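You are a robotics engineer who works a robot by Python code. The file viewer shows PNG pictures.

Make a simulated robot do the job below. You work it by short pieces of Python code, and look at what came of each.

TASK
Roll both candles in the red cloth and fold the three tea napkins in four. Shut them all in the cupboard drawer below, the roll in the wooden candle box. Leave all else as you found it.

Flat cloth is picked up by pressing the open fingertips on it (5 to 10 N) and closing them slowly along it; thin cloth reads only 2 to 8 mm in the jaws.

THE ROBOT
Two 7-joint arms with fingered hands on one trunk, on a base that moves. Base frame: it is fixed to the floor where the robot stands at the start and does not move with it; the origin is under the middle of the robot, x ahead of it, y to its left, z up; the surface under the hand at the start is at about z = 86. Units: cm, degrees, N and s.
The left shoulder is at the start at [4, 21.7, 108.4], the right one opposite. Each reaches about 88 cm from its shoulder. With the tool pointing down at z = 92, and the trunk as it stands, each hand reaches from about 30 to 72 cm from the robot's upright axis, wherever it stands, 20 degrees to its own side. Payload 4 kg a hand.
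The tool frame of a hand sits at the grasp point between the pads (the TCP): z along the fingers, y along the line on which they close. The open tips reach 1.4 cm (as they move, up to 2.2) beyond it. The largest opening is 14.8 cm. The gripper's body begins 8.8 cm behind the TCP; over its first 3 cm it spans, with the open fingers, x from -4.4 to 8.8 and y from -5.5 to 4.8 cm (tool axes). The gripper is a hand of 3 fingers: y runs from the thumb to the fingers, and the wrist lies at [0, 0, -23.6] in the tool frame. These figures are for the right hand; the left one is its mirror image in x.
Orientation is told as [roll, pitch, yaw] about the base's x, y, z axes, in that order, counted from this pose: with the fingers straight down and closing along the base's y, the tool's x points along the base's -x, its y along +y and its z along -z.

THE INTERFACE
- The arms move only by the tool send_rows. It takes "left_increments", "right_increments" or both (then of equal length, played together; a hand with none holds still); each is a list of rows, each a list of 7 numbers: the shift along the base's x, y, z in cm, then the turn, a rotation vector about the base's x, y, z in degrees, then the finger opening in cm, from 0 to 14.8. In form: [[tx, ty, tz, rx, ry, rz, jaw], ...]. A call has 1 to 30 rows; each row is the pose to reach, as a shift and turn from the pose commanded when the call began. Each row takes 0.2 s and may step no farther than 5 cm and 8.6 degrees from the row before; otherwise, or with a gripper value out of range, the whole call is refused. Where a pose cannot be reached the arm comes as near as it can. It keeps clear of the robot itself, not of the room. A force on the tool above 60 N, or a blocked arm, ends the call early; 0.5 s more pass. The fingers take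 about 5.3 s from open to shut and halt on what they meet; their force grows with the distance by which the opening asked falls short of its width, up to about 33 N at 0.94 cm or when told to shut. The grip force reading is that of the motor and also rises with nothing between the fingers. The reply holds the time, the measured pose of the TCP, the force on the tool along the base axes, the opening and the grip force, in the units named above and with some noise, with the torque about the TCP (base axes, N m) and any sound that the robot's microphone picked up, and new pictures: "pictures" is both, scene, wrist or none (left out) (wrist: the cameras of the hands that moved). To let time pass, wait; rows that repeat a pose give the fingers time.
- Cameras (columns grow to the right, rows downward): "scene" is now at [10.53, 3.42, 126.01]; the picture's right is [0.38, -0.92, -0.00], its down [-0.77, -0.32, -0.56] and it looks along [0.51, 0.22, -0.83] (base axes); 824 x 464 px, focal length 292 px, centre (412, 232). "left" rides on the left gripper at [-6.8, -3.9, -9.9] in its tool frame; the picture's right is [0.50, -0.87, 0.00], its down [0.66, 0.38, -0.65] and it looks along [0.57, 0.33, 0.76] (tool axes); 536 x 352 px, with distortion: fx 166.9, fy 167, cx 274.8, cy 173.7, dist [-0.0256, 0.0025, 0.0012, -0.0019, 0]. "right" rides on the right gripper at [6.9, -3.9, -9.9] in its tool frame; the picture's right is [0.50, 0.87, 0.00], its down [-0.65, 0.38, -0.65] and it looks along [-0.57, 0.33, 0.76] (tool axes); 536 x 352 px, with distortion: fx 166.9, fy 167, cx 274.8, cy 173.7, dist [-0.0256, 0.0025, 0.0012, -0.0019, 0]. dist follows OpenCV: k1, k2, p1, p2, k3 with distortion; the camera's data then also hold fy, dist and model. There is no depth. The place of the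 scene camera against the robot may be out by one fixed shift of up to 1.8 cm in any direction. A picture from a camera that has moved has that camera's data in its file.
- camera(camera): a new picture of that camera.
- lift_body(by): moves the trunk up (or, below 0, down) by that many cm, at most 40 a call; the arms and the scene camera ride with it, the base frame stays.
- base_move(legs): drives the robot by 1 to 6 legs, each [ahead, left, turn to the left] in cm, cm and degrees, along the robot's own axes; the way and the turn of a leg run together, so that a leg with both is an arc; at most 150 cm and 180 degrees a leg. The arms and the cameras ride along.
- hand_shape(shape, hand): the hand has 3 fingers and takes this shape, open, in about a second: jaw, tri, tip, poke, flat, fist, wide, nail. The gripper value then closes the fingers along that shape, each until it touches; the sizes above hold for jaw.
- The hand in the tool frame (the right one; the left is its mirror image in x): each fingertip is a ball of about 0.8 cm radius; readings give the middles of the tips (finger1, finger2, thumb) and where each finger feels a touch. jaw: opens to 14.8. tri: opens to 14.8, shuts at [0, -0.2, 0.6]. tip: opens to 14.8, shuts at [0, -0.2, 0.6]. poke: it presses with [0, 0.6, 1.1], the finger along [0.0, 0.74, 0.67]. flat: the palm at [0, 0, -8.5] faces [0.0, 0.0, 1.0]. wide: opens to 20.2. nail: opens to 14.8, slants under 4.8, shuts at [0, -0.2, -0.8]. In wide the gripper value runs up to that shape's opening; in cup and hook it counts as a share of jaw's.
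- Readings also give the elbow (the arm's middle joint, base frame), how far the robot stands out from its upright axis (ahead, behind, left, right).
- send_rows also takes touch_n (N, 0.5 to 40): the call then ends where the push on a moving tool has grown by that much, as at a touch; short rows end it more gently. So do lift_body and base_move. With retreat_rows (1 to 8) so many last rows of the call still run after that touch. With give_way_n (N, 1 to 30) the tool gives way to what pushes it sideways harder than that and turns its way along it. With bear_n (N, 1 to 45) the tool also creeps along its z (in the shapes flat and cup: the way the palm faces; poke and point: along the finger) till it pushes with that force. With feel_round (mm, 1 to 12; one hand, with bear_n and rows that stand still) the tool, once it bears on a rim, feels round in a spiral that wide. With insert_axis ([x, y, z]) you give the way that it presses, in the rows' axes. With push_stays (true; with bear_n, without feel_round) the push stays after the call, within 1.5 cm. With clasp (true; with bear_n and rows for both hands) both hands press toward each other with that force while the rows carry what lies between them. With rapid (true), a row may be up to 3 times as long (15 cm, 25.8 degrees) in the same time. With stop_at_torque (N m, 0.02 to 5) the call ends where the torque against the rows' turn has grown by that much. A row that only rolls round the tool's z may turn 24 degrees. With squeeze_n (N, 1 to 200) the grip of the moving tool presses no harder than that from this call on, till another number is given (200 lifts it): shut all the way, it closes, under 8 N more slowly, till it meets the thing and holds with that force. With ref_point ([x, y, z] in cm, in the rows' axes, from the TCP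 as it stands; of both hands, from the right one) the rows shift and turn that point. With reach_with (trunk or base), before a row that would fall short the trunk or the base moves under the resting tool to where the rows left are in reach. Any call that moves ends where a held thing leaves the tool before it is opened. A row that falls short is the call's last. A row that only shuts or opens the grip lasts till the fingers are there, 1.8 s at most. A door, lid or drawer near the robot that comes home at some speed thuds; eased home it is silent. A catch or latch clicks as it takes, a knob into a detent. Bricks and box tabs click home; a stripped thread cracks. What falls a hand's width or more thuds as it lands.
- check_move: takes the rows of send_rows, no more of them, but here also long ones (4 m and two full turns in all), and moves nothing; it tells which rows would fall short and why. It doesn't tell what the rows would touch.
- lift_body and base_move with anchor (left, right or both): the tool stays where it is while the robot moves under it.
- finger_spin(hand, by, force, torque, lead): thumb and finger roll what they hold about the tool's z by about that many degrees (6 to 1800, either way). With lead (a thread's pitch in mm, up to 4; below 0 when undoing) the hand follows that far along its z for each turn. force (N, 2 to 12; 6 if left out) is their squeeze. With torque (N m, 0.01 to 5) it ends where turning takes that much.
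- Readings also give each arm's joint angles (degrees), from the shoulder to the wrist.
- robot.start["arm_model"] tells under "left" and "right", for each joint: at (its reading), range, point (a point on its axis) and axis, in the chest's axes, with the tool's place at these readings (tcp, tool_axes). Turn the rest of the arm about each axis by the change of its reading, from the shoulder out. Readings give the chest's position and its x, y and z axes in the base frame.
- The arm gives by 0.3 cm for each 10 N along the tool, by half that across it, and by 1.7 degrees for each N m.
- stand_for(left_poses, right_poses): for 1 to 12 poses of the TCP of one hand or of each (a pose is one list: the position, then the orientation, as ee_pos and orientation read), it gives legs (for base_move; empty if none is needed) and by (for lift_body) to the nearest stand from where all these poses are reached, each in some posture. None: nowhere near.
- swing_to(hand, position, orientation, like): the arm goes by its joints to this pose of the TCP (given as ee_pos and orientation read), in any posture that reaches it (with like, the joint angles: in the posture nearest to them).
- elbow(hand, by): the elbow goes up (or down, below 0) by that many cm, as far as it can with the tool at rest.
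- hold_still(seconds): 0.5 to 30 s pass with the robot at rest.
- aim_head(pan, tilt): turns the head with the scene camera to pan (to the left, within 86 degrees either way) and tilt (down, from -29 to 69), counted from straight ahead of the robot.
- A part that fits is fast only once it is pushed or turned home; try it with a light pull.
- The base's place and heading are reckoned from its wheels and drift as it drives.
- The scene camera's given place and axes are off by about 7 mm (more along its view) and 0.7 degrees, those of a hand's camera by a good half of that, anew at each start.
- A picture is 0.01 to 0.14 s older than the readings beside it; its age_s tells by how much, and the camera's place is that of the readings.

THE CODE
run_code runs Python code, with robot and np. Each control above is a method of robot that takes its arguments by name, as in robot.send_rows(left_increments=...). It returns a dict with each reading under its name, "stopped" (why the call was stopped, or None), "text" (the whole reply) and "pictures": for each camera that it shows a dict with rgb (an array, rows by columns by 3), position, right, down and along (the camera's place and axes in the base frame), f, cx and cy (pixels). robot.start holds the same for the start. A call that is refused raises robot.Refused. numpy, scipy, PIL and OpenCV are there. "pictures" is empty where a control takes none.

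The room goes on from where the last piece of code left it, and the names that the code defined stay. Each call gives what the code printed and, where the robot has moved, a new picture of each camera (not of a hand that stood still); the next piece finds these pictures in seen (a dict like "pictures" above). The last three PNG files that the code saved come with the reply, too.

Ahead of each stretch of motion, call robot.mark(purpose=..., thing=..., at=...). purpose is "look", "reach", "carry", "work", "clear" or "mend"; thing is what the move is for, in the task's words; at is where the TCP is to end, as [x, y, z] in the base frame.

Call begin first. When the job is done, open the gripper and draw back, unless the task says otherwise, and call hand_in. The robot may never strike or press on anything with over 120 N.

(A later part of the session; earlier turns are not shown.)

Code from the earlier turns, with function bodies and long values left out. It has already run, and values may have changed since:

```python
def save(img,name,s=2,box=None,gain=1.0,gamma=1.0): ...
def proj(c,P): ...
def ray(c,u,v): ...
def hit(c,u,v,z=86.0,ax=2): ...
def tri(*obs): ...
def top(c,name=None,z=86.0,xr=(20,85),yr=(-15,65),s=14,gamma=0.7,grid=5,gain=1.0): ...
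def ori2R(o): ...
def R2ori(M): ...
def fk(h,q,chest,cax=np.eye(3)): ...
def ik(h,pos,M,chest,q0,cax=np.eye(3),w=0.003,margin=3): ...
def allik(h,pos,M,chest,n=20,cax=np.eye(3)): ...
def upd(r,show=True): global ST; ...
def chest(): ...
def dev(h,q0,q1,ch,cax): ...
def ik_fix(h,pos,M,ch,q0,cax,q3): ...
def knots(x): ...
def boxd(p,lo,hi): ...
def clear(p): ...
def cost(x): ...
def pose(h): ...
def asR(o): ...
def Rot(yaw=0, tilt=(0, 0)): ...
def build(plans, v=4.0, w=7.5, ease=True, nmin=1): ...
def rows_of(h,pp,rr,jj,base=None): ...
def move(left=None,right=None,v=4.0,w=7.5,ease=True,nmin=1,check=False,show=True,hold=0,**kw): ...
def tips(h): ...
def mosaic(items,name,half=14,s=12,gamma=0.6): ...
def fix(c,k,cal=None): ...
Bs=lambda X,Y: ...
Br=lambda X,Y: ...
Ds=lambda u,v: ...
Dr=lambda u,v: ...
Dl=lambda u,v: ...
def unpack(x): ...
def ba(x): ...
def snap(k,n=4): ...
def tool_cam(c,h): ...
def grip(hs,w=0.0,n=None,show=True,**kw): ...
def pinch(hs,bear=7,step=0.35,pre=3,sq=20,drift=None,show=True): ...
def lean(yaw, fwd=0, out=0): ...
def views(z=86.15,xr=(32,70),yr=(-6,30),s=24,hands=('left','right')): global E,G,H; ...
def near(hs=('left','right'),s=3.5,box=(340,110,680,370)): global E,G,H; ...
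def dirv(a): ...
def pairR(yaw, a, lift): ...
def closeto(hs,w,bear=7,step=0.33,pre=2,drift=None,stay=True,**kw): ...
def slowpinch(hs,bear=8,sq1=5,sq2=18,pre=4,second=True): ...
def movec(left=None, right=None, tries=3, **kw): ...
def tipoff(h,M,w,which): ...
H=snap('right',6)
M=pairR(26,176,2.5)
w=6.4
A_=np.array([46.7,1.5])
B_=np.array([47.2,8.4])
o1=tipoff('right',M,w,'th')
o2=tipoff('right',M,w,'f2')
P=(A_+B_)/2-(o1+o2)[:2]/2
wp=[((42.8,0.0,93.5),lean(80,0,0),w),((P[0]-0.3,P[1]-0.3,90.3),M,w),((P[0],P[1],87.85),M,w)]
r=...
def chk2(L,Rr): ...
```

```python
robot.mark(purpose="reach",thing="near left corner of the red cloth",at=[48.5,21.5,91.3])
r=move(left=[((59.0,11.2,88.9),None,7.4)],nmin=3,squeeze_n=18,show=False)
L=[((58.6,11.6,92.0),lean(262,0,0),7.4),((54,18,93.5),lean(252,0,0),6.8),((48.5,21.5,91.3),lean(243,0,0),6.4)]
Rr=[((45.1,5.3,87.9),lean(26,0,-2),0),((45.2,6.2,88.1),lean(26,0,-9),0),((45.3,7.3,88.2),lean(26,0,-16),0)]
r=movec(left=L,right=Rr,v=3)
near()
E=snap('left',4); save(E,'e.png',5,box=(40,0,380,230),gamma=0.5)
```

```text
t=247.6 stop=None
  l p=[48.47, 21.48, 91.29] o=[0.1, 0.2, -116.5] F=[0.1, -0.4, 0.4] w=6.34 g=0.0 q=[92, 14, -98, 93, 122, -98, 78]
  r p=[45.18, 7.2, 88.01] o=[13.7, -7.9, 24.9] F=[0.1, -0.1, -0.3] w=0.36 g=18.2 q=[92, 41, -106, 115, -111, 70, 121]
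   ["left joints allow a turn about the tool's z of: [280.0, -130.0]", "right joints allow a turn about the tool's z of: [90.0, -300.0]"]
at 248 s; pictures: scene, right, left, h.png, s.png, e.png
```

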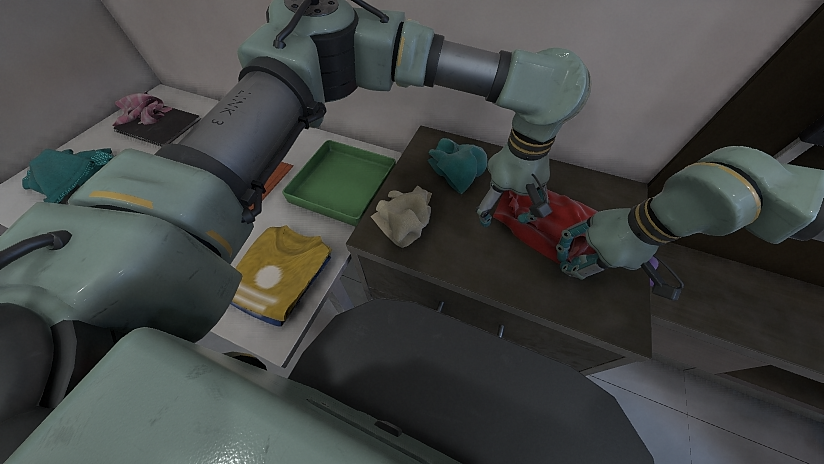

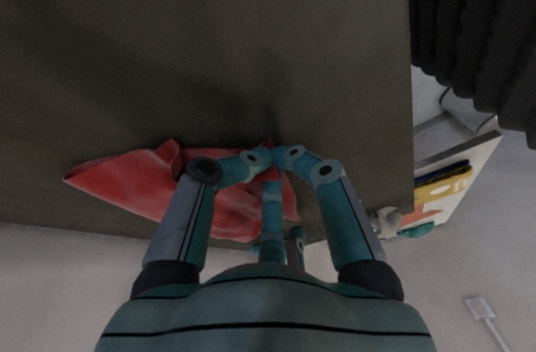

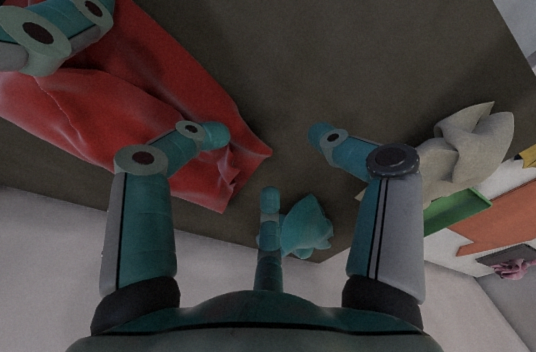

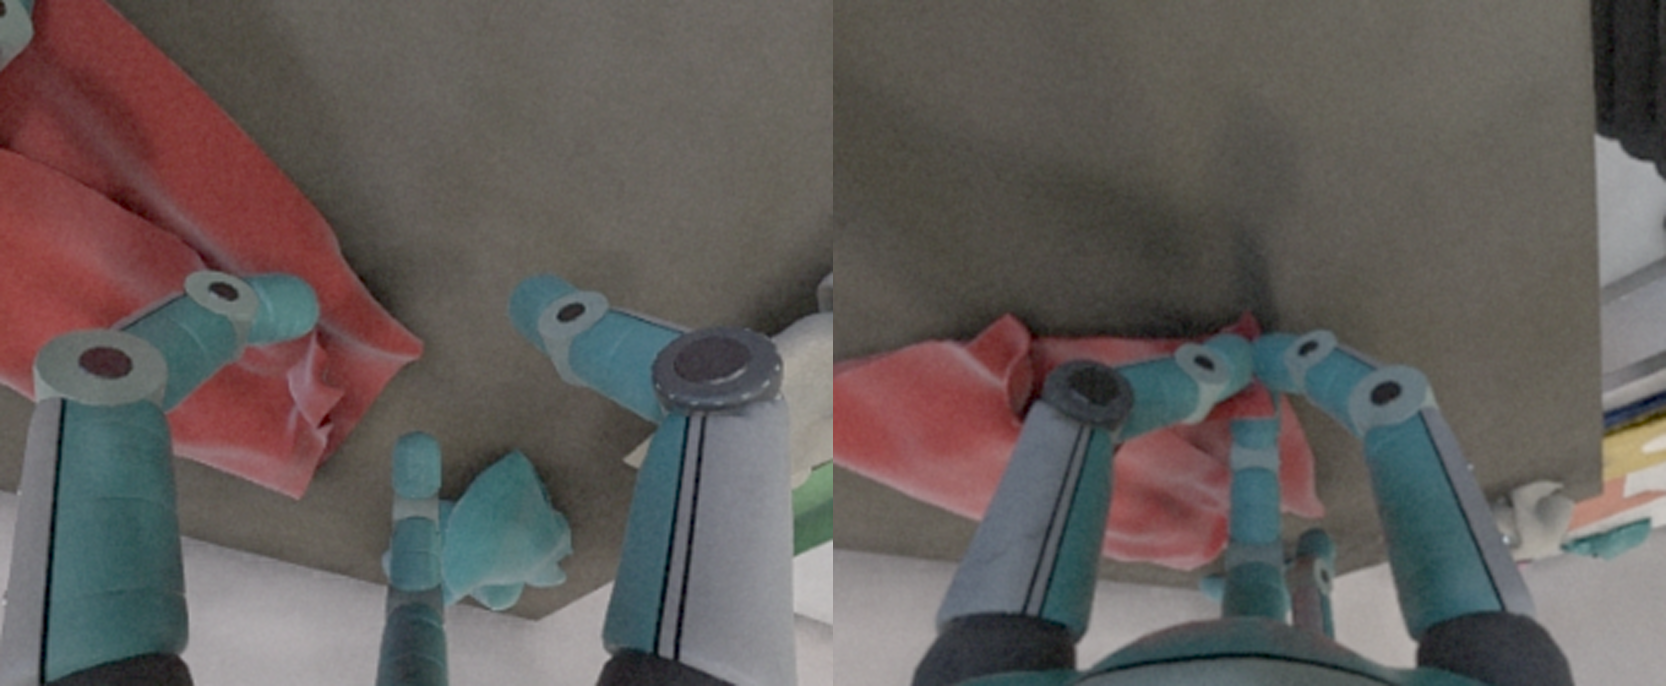

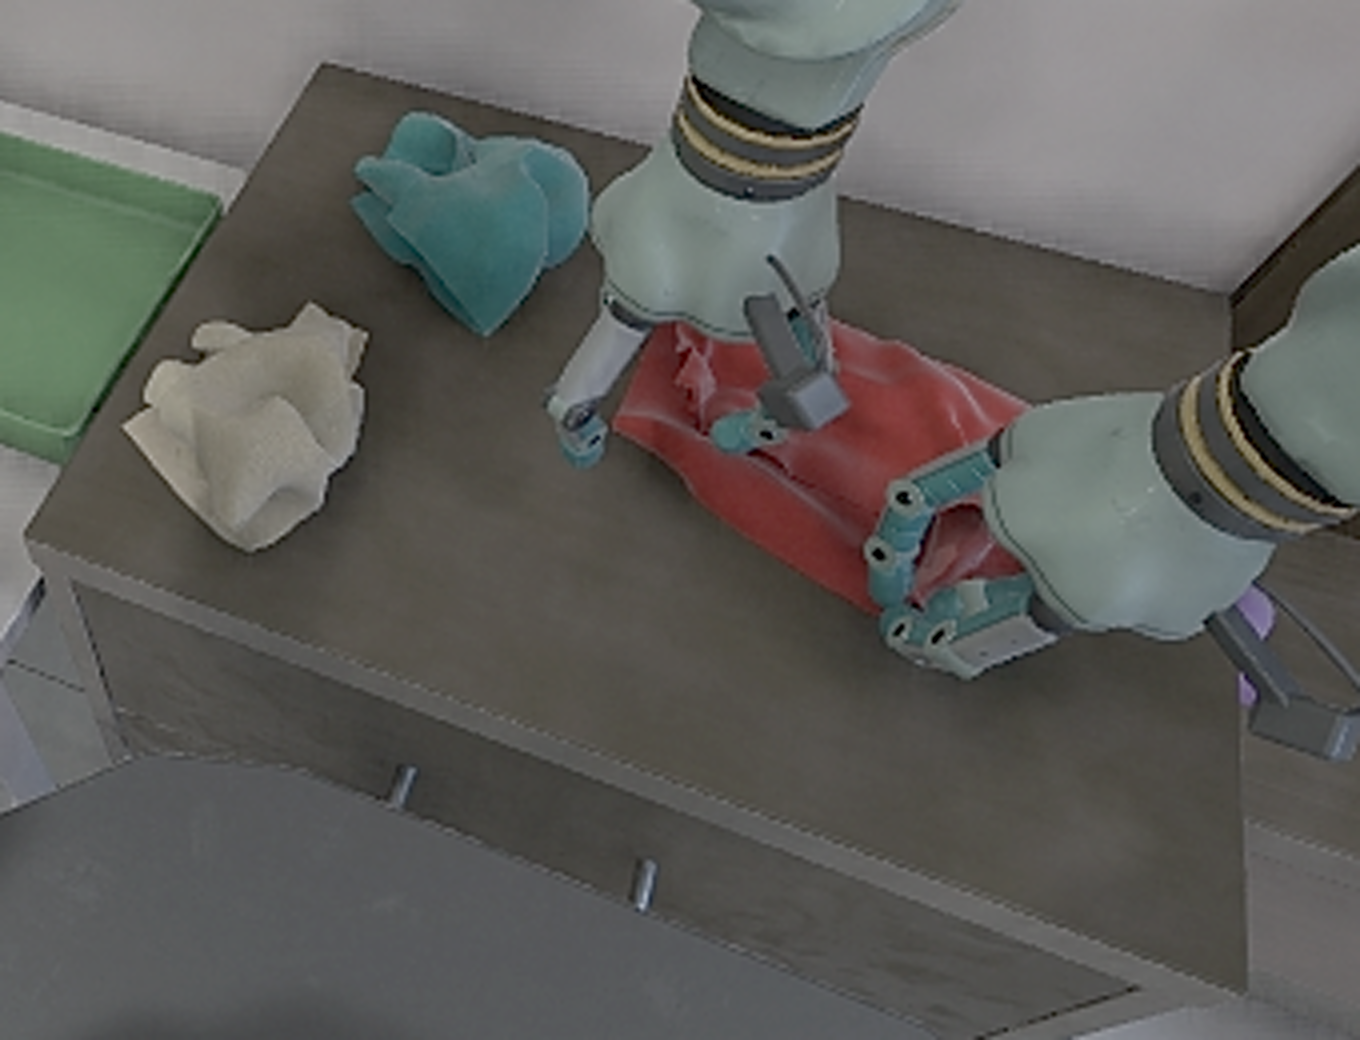

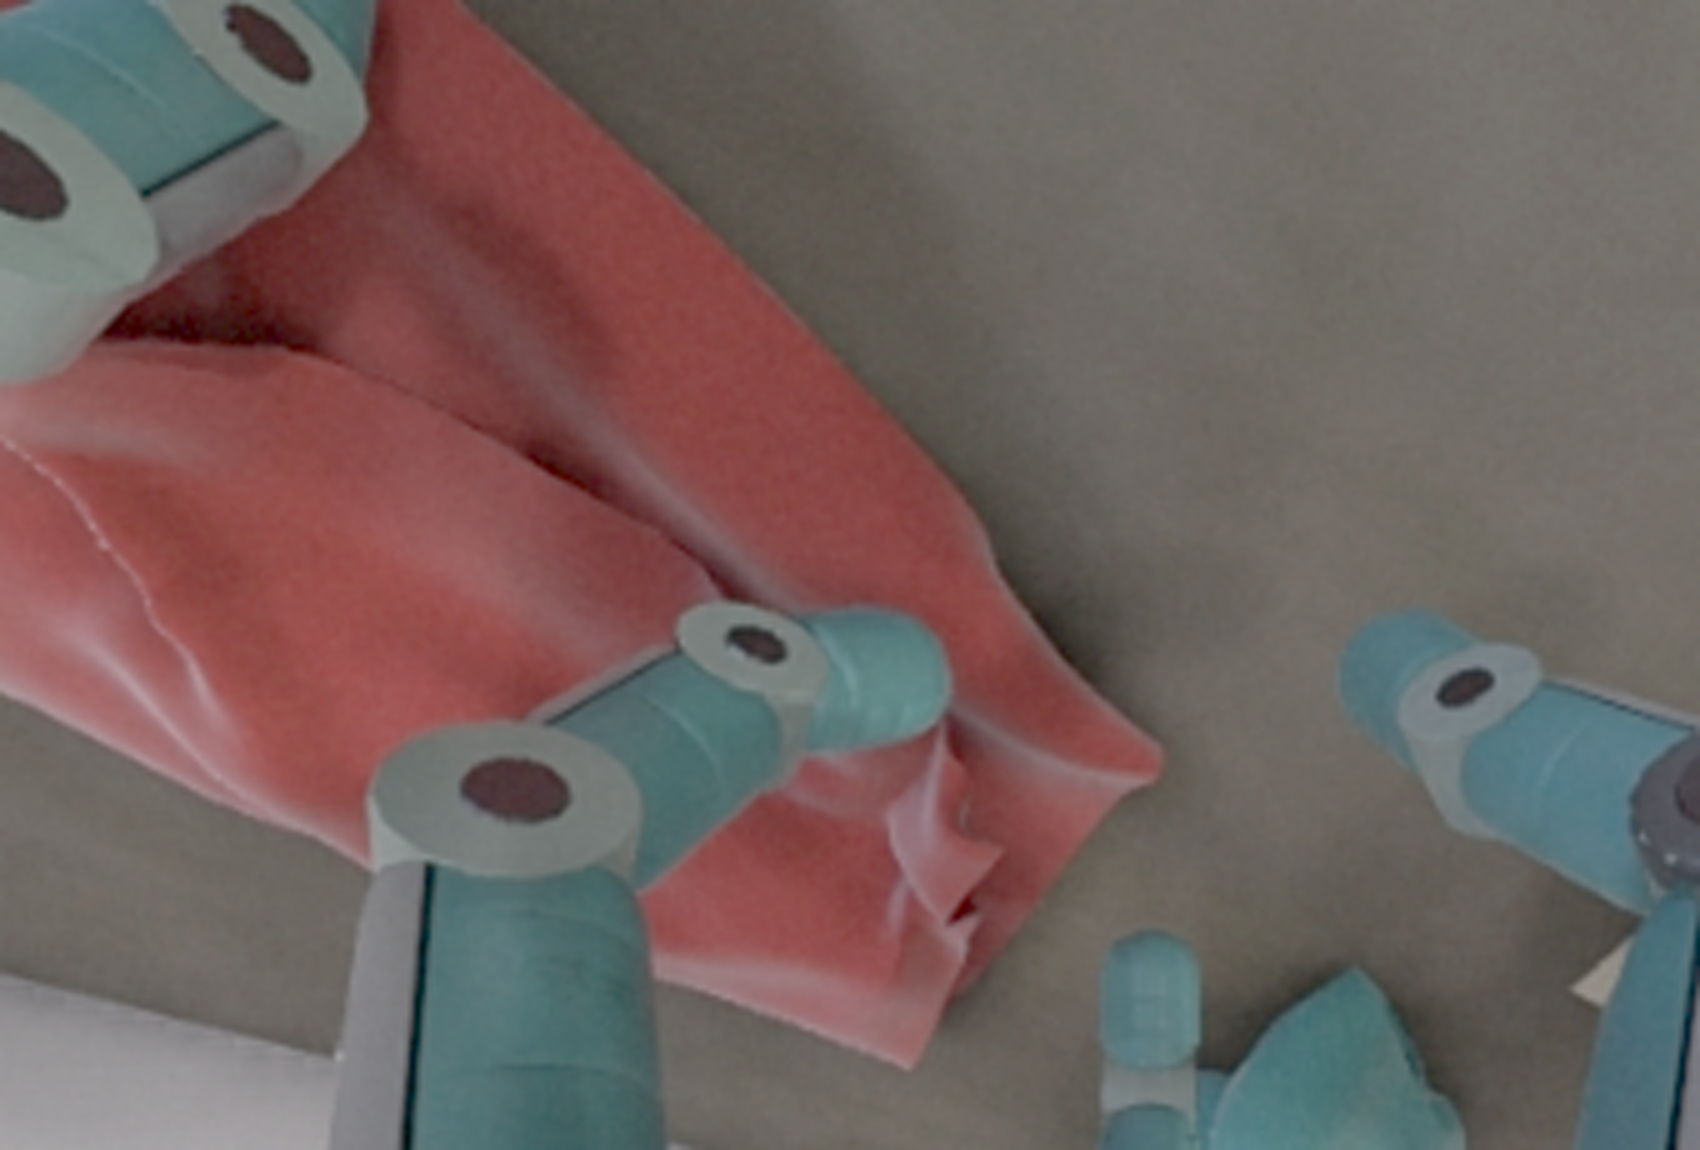

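```python
G=snap('scene',6)
top(E,'t.png',z=86.4,xr=(42,66),yr=(4,30),s=44,gamma=0.55,grid=2)
top(G,'t2.png',z=86.4,xr=(42,66),yr=(4,30),s=44,gamma=0.55,grid=2)
print(tri((E,1163/5+40,762/5),(G,613/4+340,426/4+110)))
print(tri((E,985/5+40,545/5),(G,690/4+340,488/4+110)))
```

```text
(array([50.07, 22.74, 86.52]), array([0.08, 0.08]))
(array([48.17, 17.89, 86.25]), array([0.19, 0.19]))
at 248 s; pictures: t.png, t2.png
```

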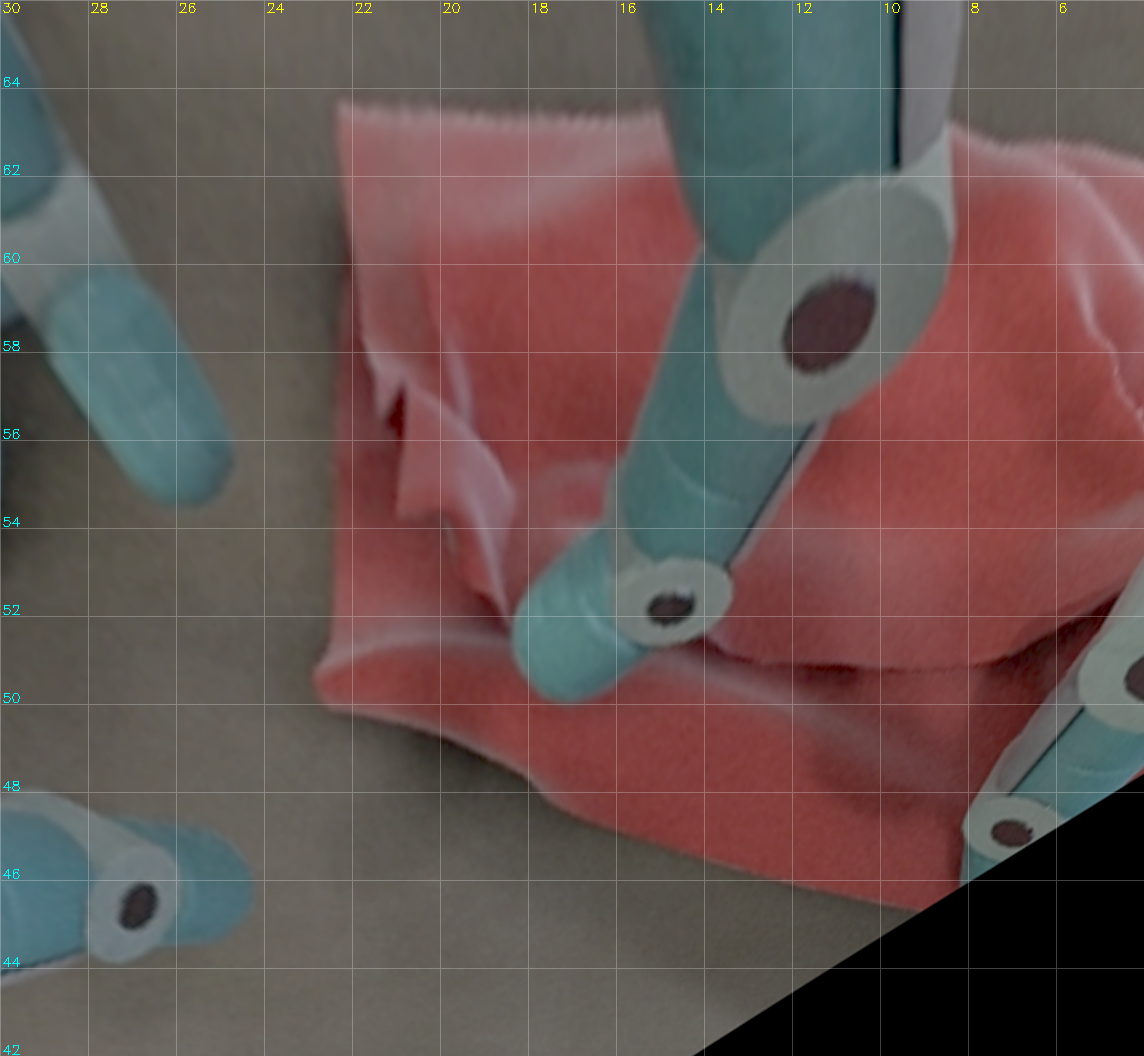

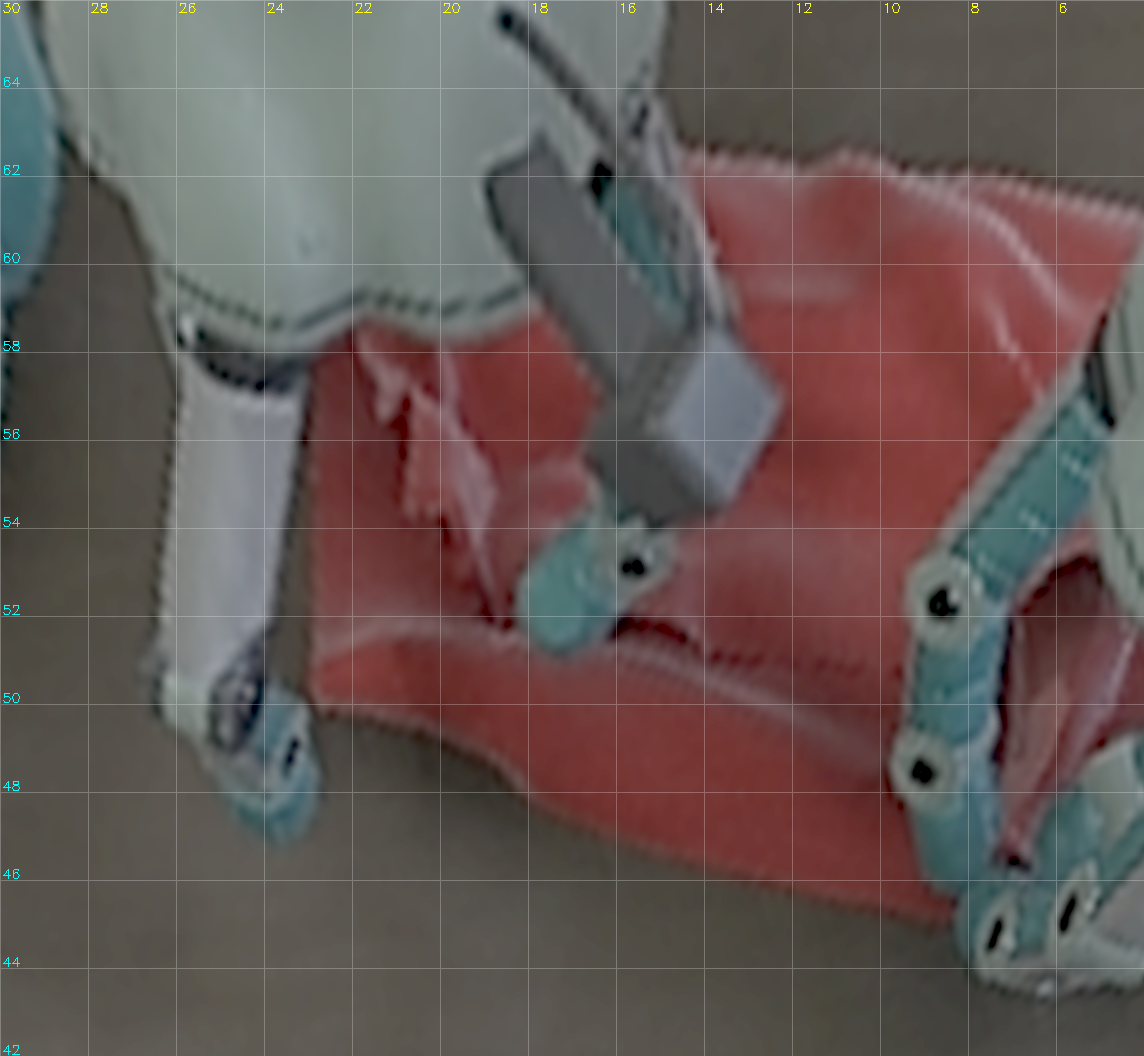

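```python
w=6.3
A_=np.array([51.5,21.9]); B_=np.array([48.3,15.9]); d=A_-B_; a=np.degrees(np.arctan2(d[1],d[0])); print(a,np.linalg.norm(d))
M=pairR(a+180,a+90,2.5)
o1=tipoff('left',M,w,'f1'); o2=tipoff('left',M,w,'f2')
P=(A_+B_)/2-(o1+o2)[:2]/2; print(P,P+o1[:2],P+o2[:2])
L=[((P[0],P[1]+0.3,89.6),M,w),((P[0],P[1],87.9),M,w)]
Rr=[((45.4,7.3,88.2),lean(26,0,-24),0),((45.5,7.4,88.2),lean(26,0,-30),0)]
rc=move(left=L,right=Rr,check=True)
rc2=move(left=L,right=[Rr[0],((45.6,8.5,88.2),lean(26,0,-30),0)],check=True)
```

```text
61.92751306414702 6.8
[48.18210417 19.81621111] [48.29025882 15.88173529] [51.50974118 21.91826471]
4 rows: every row is in reach
left fingertips at the last pose, as now bent (base frame): [[48.3, 15.8, 87.2], [51.6, 22.0, 87.2], [44.7, 21.7, 87.5]]
right fingertips at the last pose, as now bent (base frame): [[45.0, 7.8, 87.7], [46.0, 8.4, 88.2], [45.9, 7.1, 87.4]]
4 rows: every row is in reach
left fingertips at the last pose, as now bent (base frame): [[48.3, 15.8, 87.2], [51.6, 22.0, 87.2], [44.7, 21.7, 87.5]]
right fingertips at the last pose, as now bent (base frame): [[45.1, 8.9, 87.7], [46.1, 9.5, 88.2], [46.0, 8.2, 87.4]]
at 248 s; pictures: scene
```

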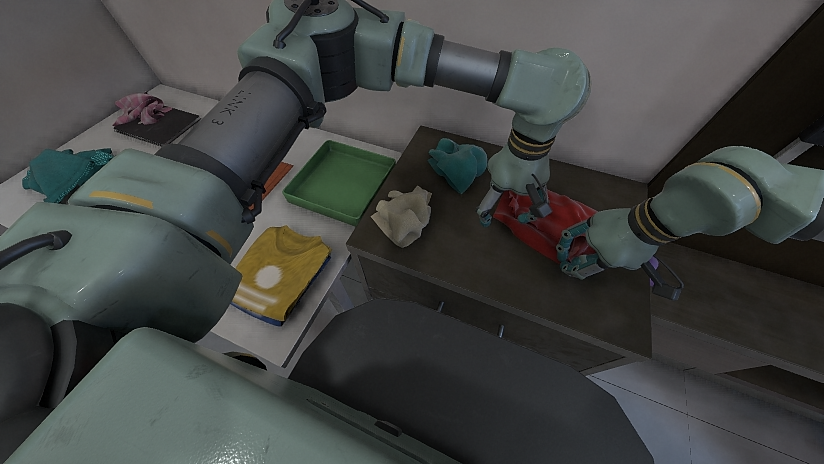

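```python
robot.mark(purpose="work",thing="red cloth: pinch the near left corner",at=[P[0],P[1],87.6])
r=movec(left=L,right=[((45.4,7.7,88.2),lean(26,0,-23),0),((45.7,8.2,88.2),lean(26,0,-28),0)],v=2.5)
r=slowpinch('left')
near()
```

```text
t=248.9 stop=None
  l p=[48.2, 19.8, 87.93] o=[-2.8, -0.2, -118.5] F=[-0.1, 0.0, 0.6] w=6.29 g=0.1 q=[89, 10, -99, 88, 121, -98, 75]
  r p=[45.73, 8.18, 88.2] o=[24.7, -13.8, 22.9] F=[-0.8, -0.3, -1.2] w=0.36 g=17.8 q=[86, 47, -101, 114, -106, 60, 116]
   ["left joints allow a turn about the tool's z of: [280.0, -130.0]", "right joints allow a turn about the tool's z of: [60.0, -290.0]"]
t=253.3 stop=None
  l p=[48.29, 19.8, 87.61] o=[-2.5, -0.1, -118.5] F=[0.6, -0.2, 6.3] w=0.0 g=5.0 q=[88, 10, -99, 88, 120, -98, 74]
  r p=[45.71, 8.16, 88.19] o=[24.8, -13.8, 22.9] F=[-0.6, -0.1, -1.4] w=0.34 g=18.2 q=[86, 47, -101, 114, -106, 59, 116]
   left [[-1.08, 0.68, 0.6], [1.25, 0.79, 0.49], [-0.08, -0.37, 0.7]] None
t=254.5 stop=None
  l p=[48.26, 19.82, 87.58] o=[-2.5, -0.1, -118.5] F=[1.4, -0.3, 5.1] w=0.0 g=17.9 q=[88, 10, -99, 88, 120, -98, 74]
  r p=[45.73, 8.17, 88.19] o=[24.8, -13.8, 22.9] F=[-0.6, 0.0, -1.2] w=0.34 g=17.6 q=[86, 47, -101, 114, -106, 59, 116]
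   left [[-0.93, 0.73, 0.56], [1.25, 0.79, 0.49], [-0.01, -0.19, 0.62]] None
at 255 s; pictures: scene, right, left, h.png, s.png
```

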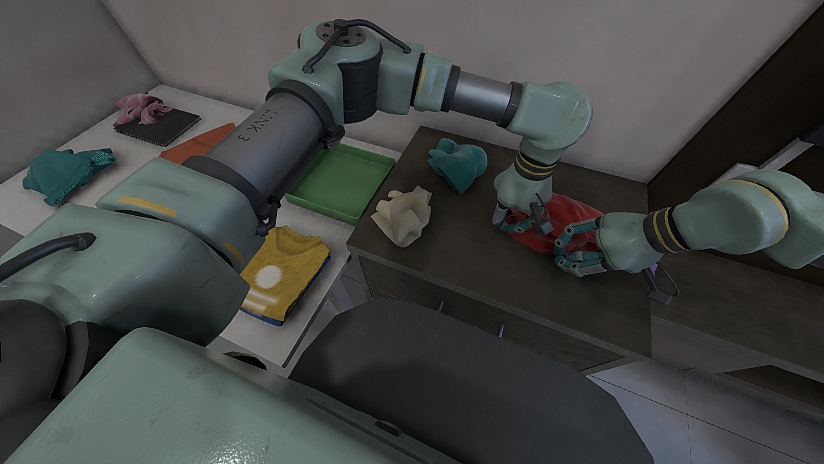

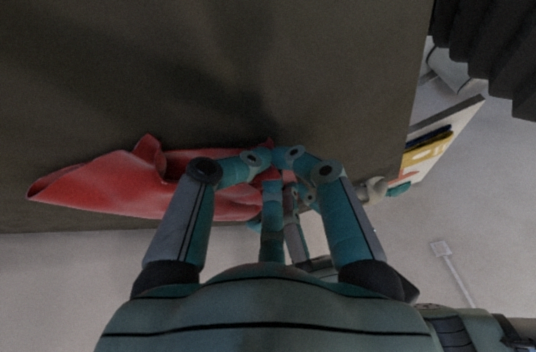

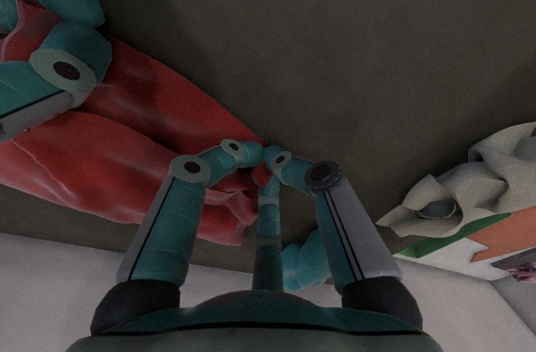

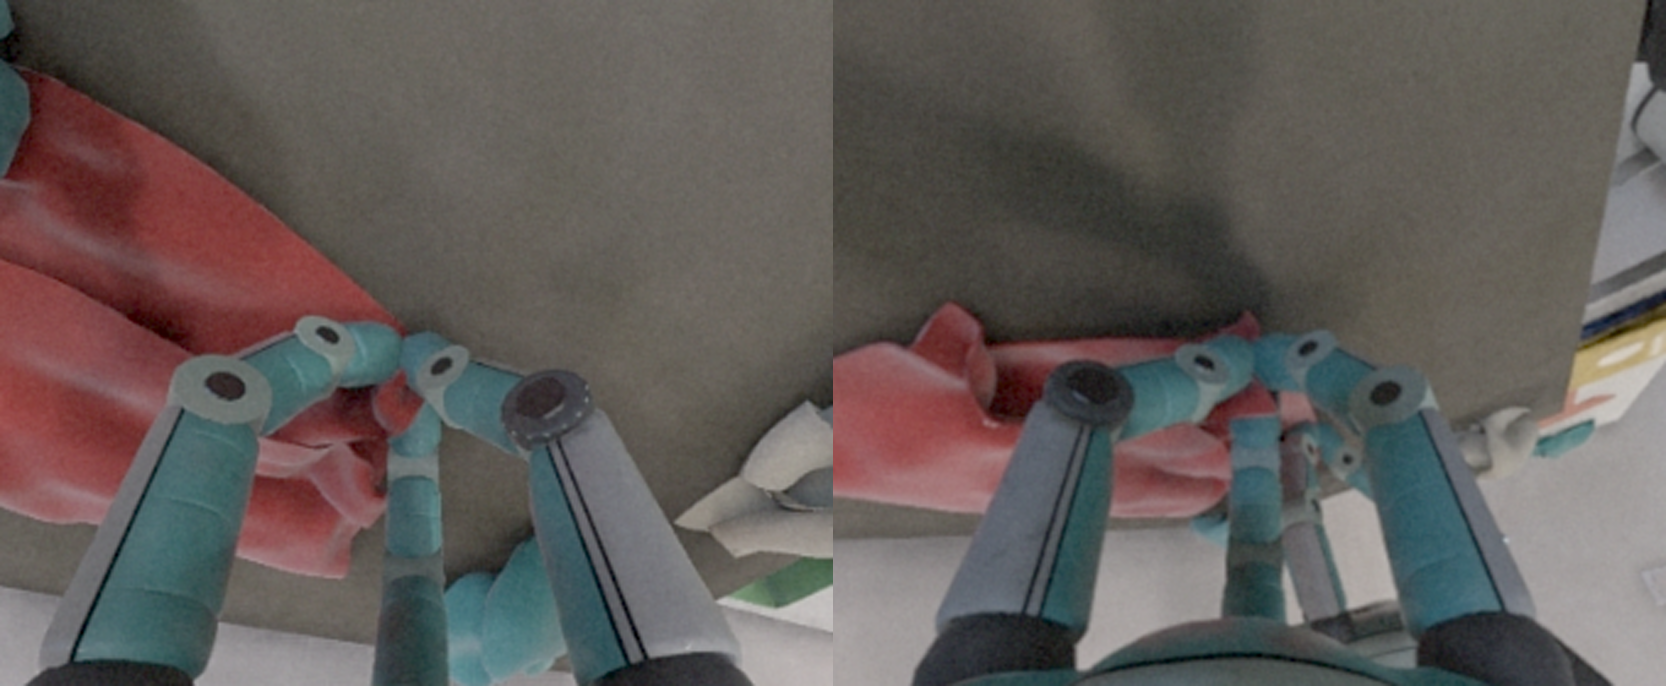

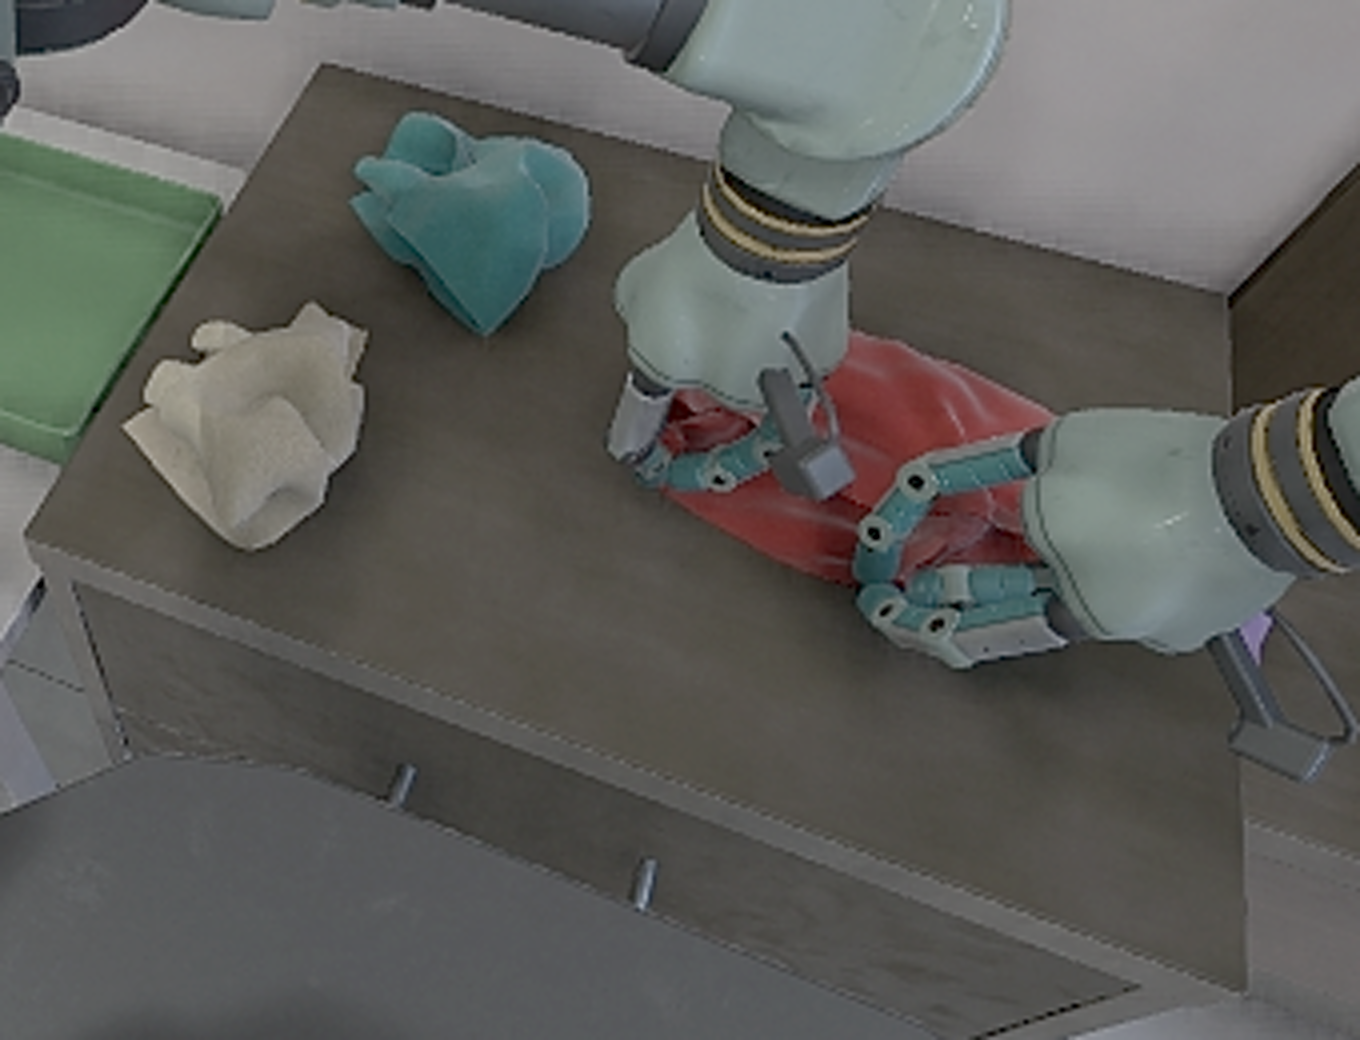

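```python
robot.mark(purpose="work",thing="red cloth: wind the near flap over the candles",at=[55,5,89.5])
L=[((47.3,19.5,88.5),lean(242,0,4),0),((41.0,19.3,88.8),lean(242,0,11),0)]
Rr=[((44.8,7.8,88.5),lean(26,0,-25),0),((38.3,7.4,88.7),lean(26,0,-17),0)]
rc=move(left=L,right=Rr,check=True)
if 'every row' in rc['text']:
    r=movec(left=L,right=Rr,v=1.5)
near()
top(G,'t.png',z=88,xr=(34,62),yr=(-6,30),s=32)
```

```text
4 rows: every row is in reach
left fingertips at the last pose, as now bent (base frame): [[41.1, 18.0, 88.2], [42.2, 19.9, 87.9], [40.7, 19.3, 87.9]]
right fingertips at the last pose, as now bent (base frame): [[37.7, 7.7, 88.1], [38.8, 8.4, 88.5], [38.7, 7.0, 88.0]]
t=256.4 stop=None
  l p=[40.93, 19.33, 88.55] o=[3.9, -10.2, -118.3] F=[0.4, -0.4, 0.5] w=0.0 g=18.1 q=[86, 21, -96, 111, 111, -87, 83]
  r p=[38.29, 7.48, 88.72] o=[14.8, -8.7, 24.7] F=[0.1, 0.1, -1.3] w=0.34 g=18.2 q=[92, 44, -106, 130, -120, 71, 135]
   ["left joints allow a turn about the tool's z of: [290.0, -130.0]", "right joints allow a turn about the tool's z of: [80.0, -330.0]"]
at 257 s; pictures: scene, right, left, h.png, s.png, t.png
```

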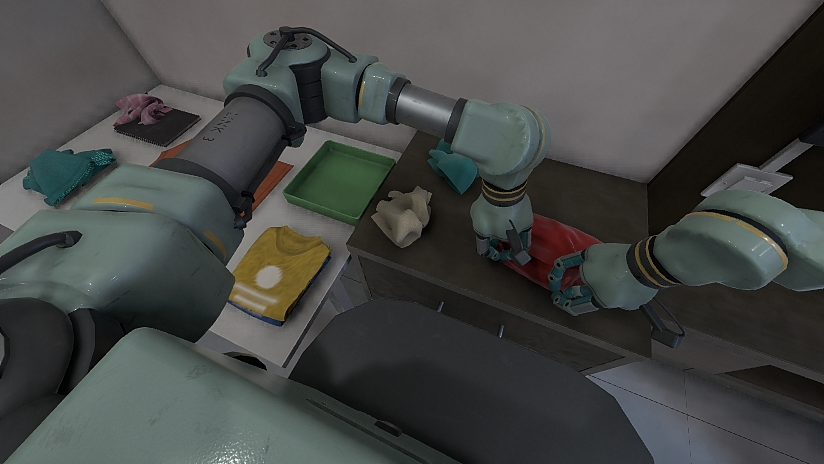

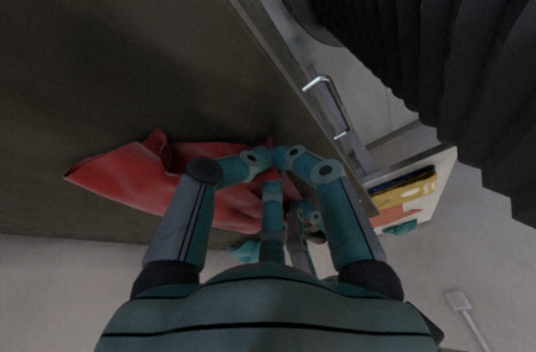

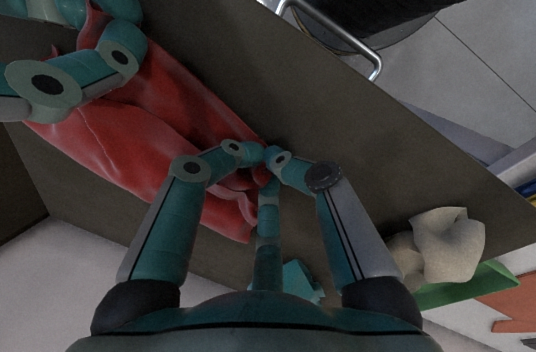

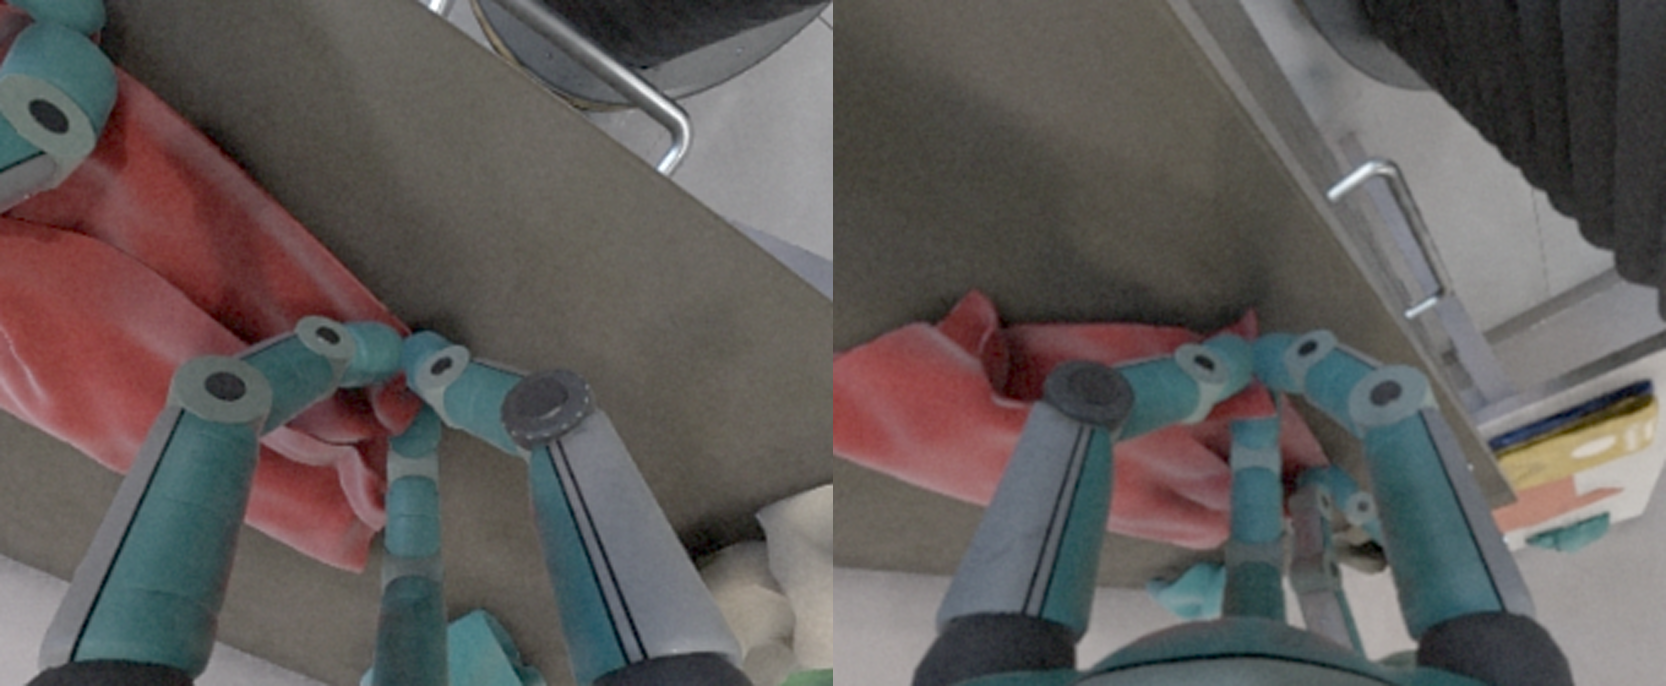

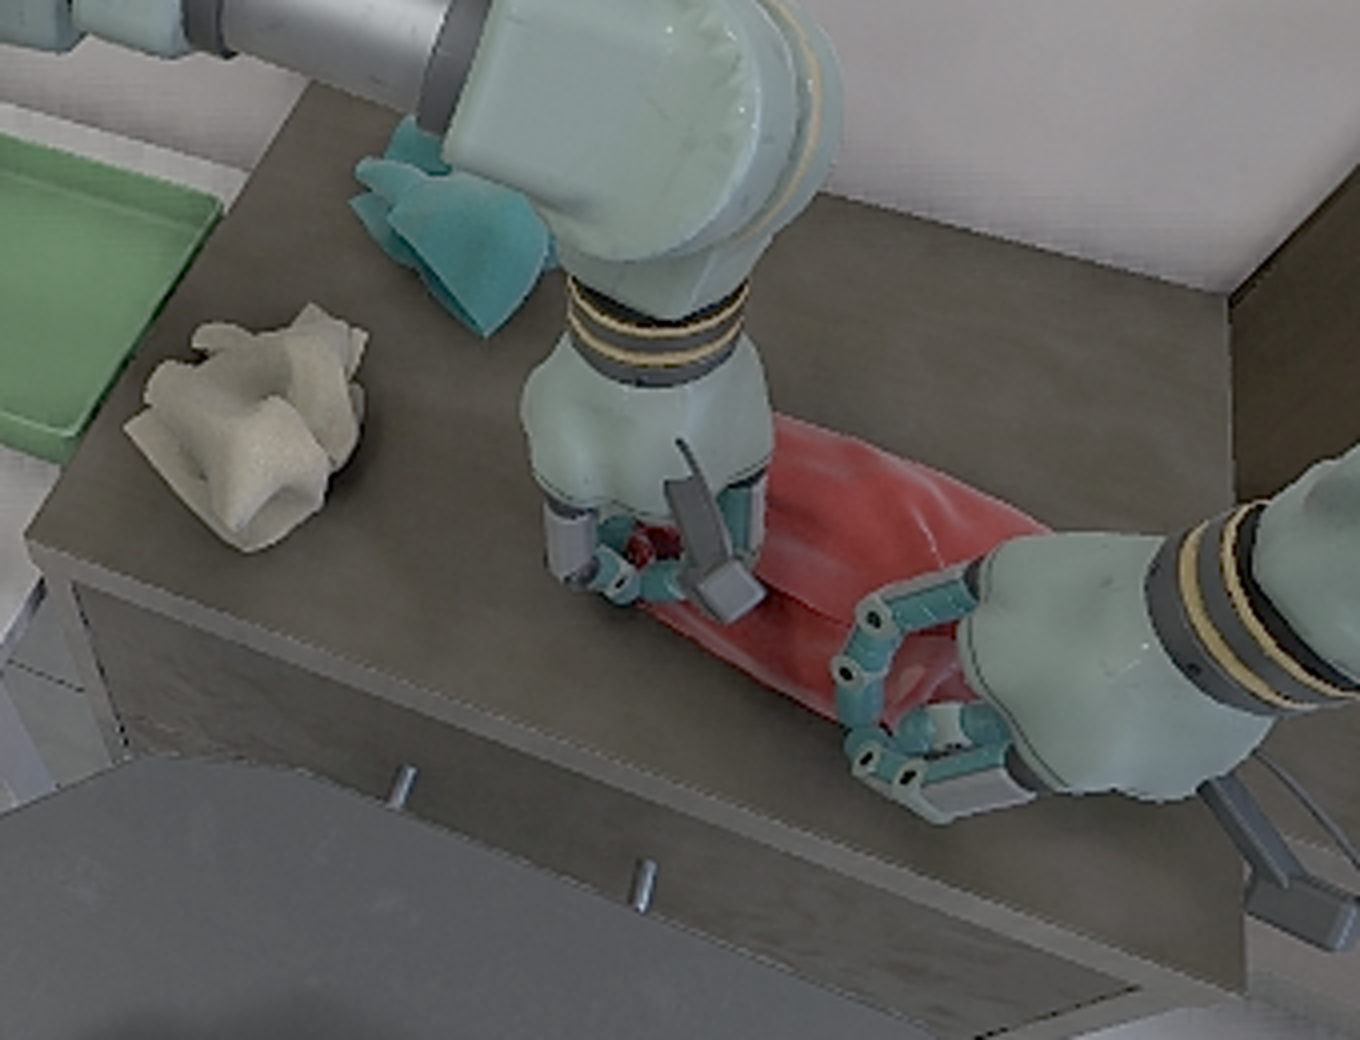

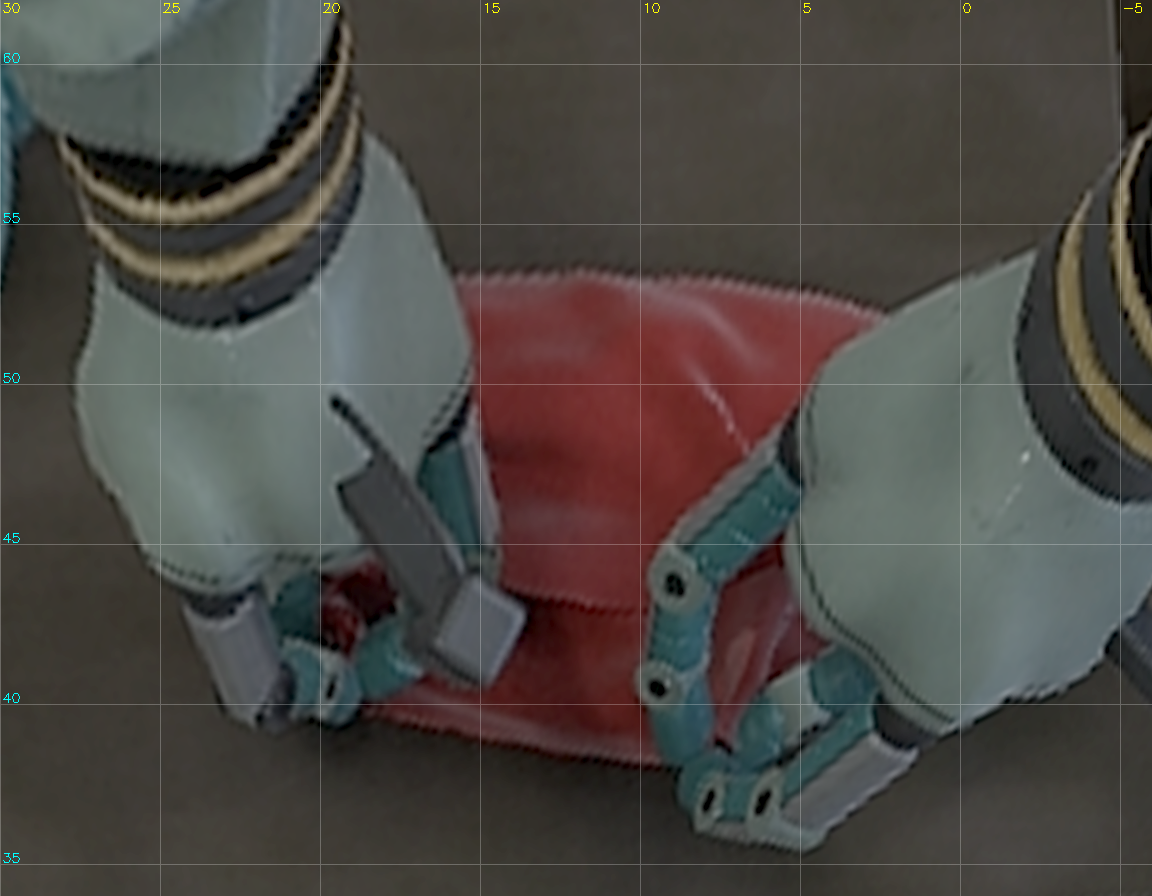

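```python
Rr0=[((38.3,6.5,87.75),pairR(26,176,2.5),0)]
L0=[((40.9,19.3,88.3),lean(242,14,13),0)]
rc=move(left=L0,right=Rr0,check=True)
Md=lean(83.5,0,0); w=7.6
o1=tipoff('right',Md,w,'f1'); o2=tipoff('right',Md,w,'f2'); print(o1,o2)
Pd=np.array([50.4,13.5])-(o1+o2)[:2]/2; print(Pd)
Rr=[((38.5,6,92),lean(35,0,0),6.4),((47,9,94),lean(65,0,0),7.2),((Pd[0],Pd[1],92),Md,w),((Pd[0],Pd[1],90.0),Md,w),((Pd[0]+6.5,Pd[1]-0.7,90.0),Md,w)]
for f in (14,20):
    L=[((40.9,19.3,88.3),lean(242,f,13),0)]*5
    rc=move(left=L,right=Rr,check=True)
```

```text
4 rows: every row is in reach
left fingertips at the last pose, as now bent (base frame): [[41.1, 18.0, 88.0], [42.3, 19.8, 87.9], [40.9, 19.2, 87.7]]
right fingertips at the last pose, as now bent (base frame): [[37.7, 6.6, 87.2], [38.8, 7.3, 87.2], [38.6, 5.8, 87.2]]
[-2.73617159 -3.69762545 -0.6       ] [-1.83425895  4.21836024 -0.6       ]
[52.68521527 13.23963261]
21 rows: every row is in reach
left fingertips at the last pose, as now bent (base frame): [[41.1, 18.0, 88.0], [42.3, 19.8, 87.9], [40.9, 19.2, 87.7]]
right fingertips at the last pose, as now bent (base frame): [[58.8, 12.1, 89.4], [58.8, 13.4, 89.5], [60.0, 12.5, 89.5]]
21 rows: every row is in reach
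left fingertips at the last pose, as now bent (base frame): [[41.1, 18.0, 88.1], [42.3, 19.8, 88.1], [40.9, 19.2, 87.7]]
right fingertips at the last pose, as now bent (base frame): [[58.8, 12.1, 89.4], [58.8, 13.4, 89.5], [60.0, 12.5, 89.5]]
at 257 s; pictures: scene
```

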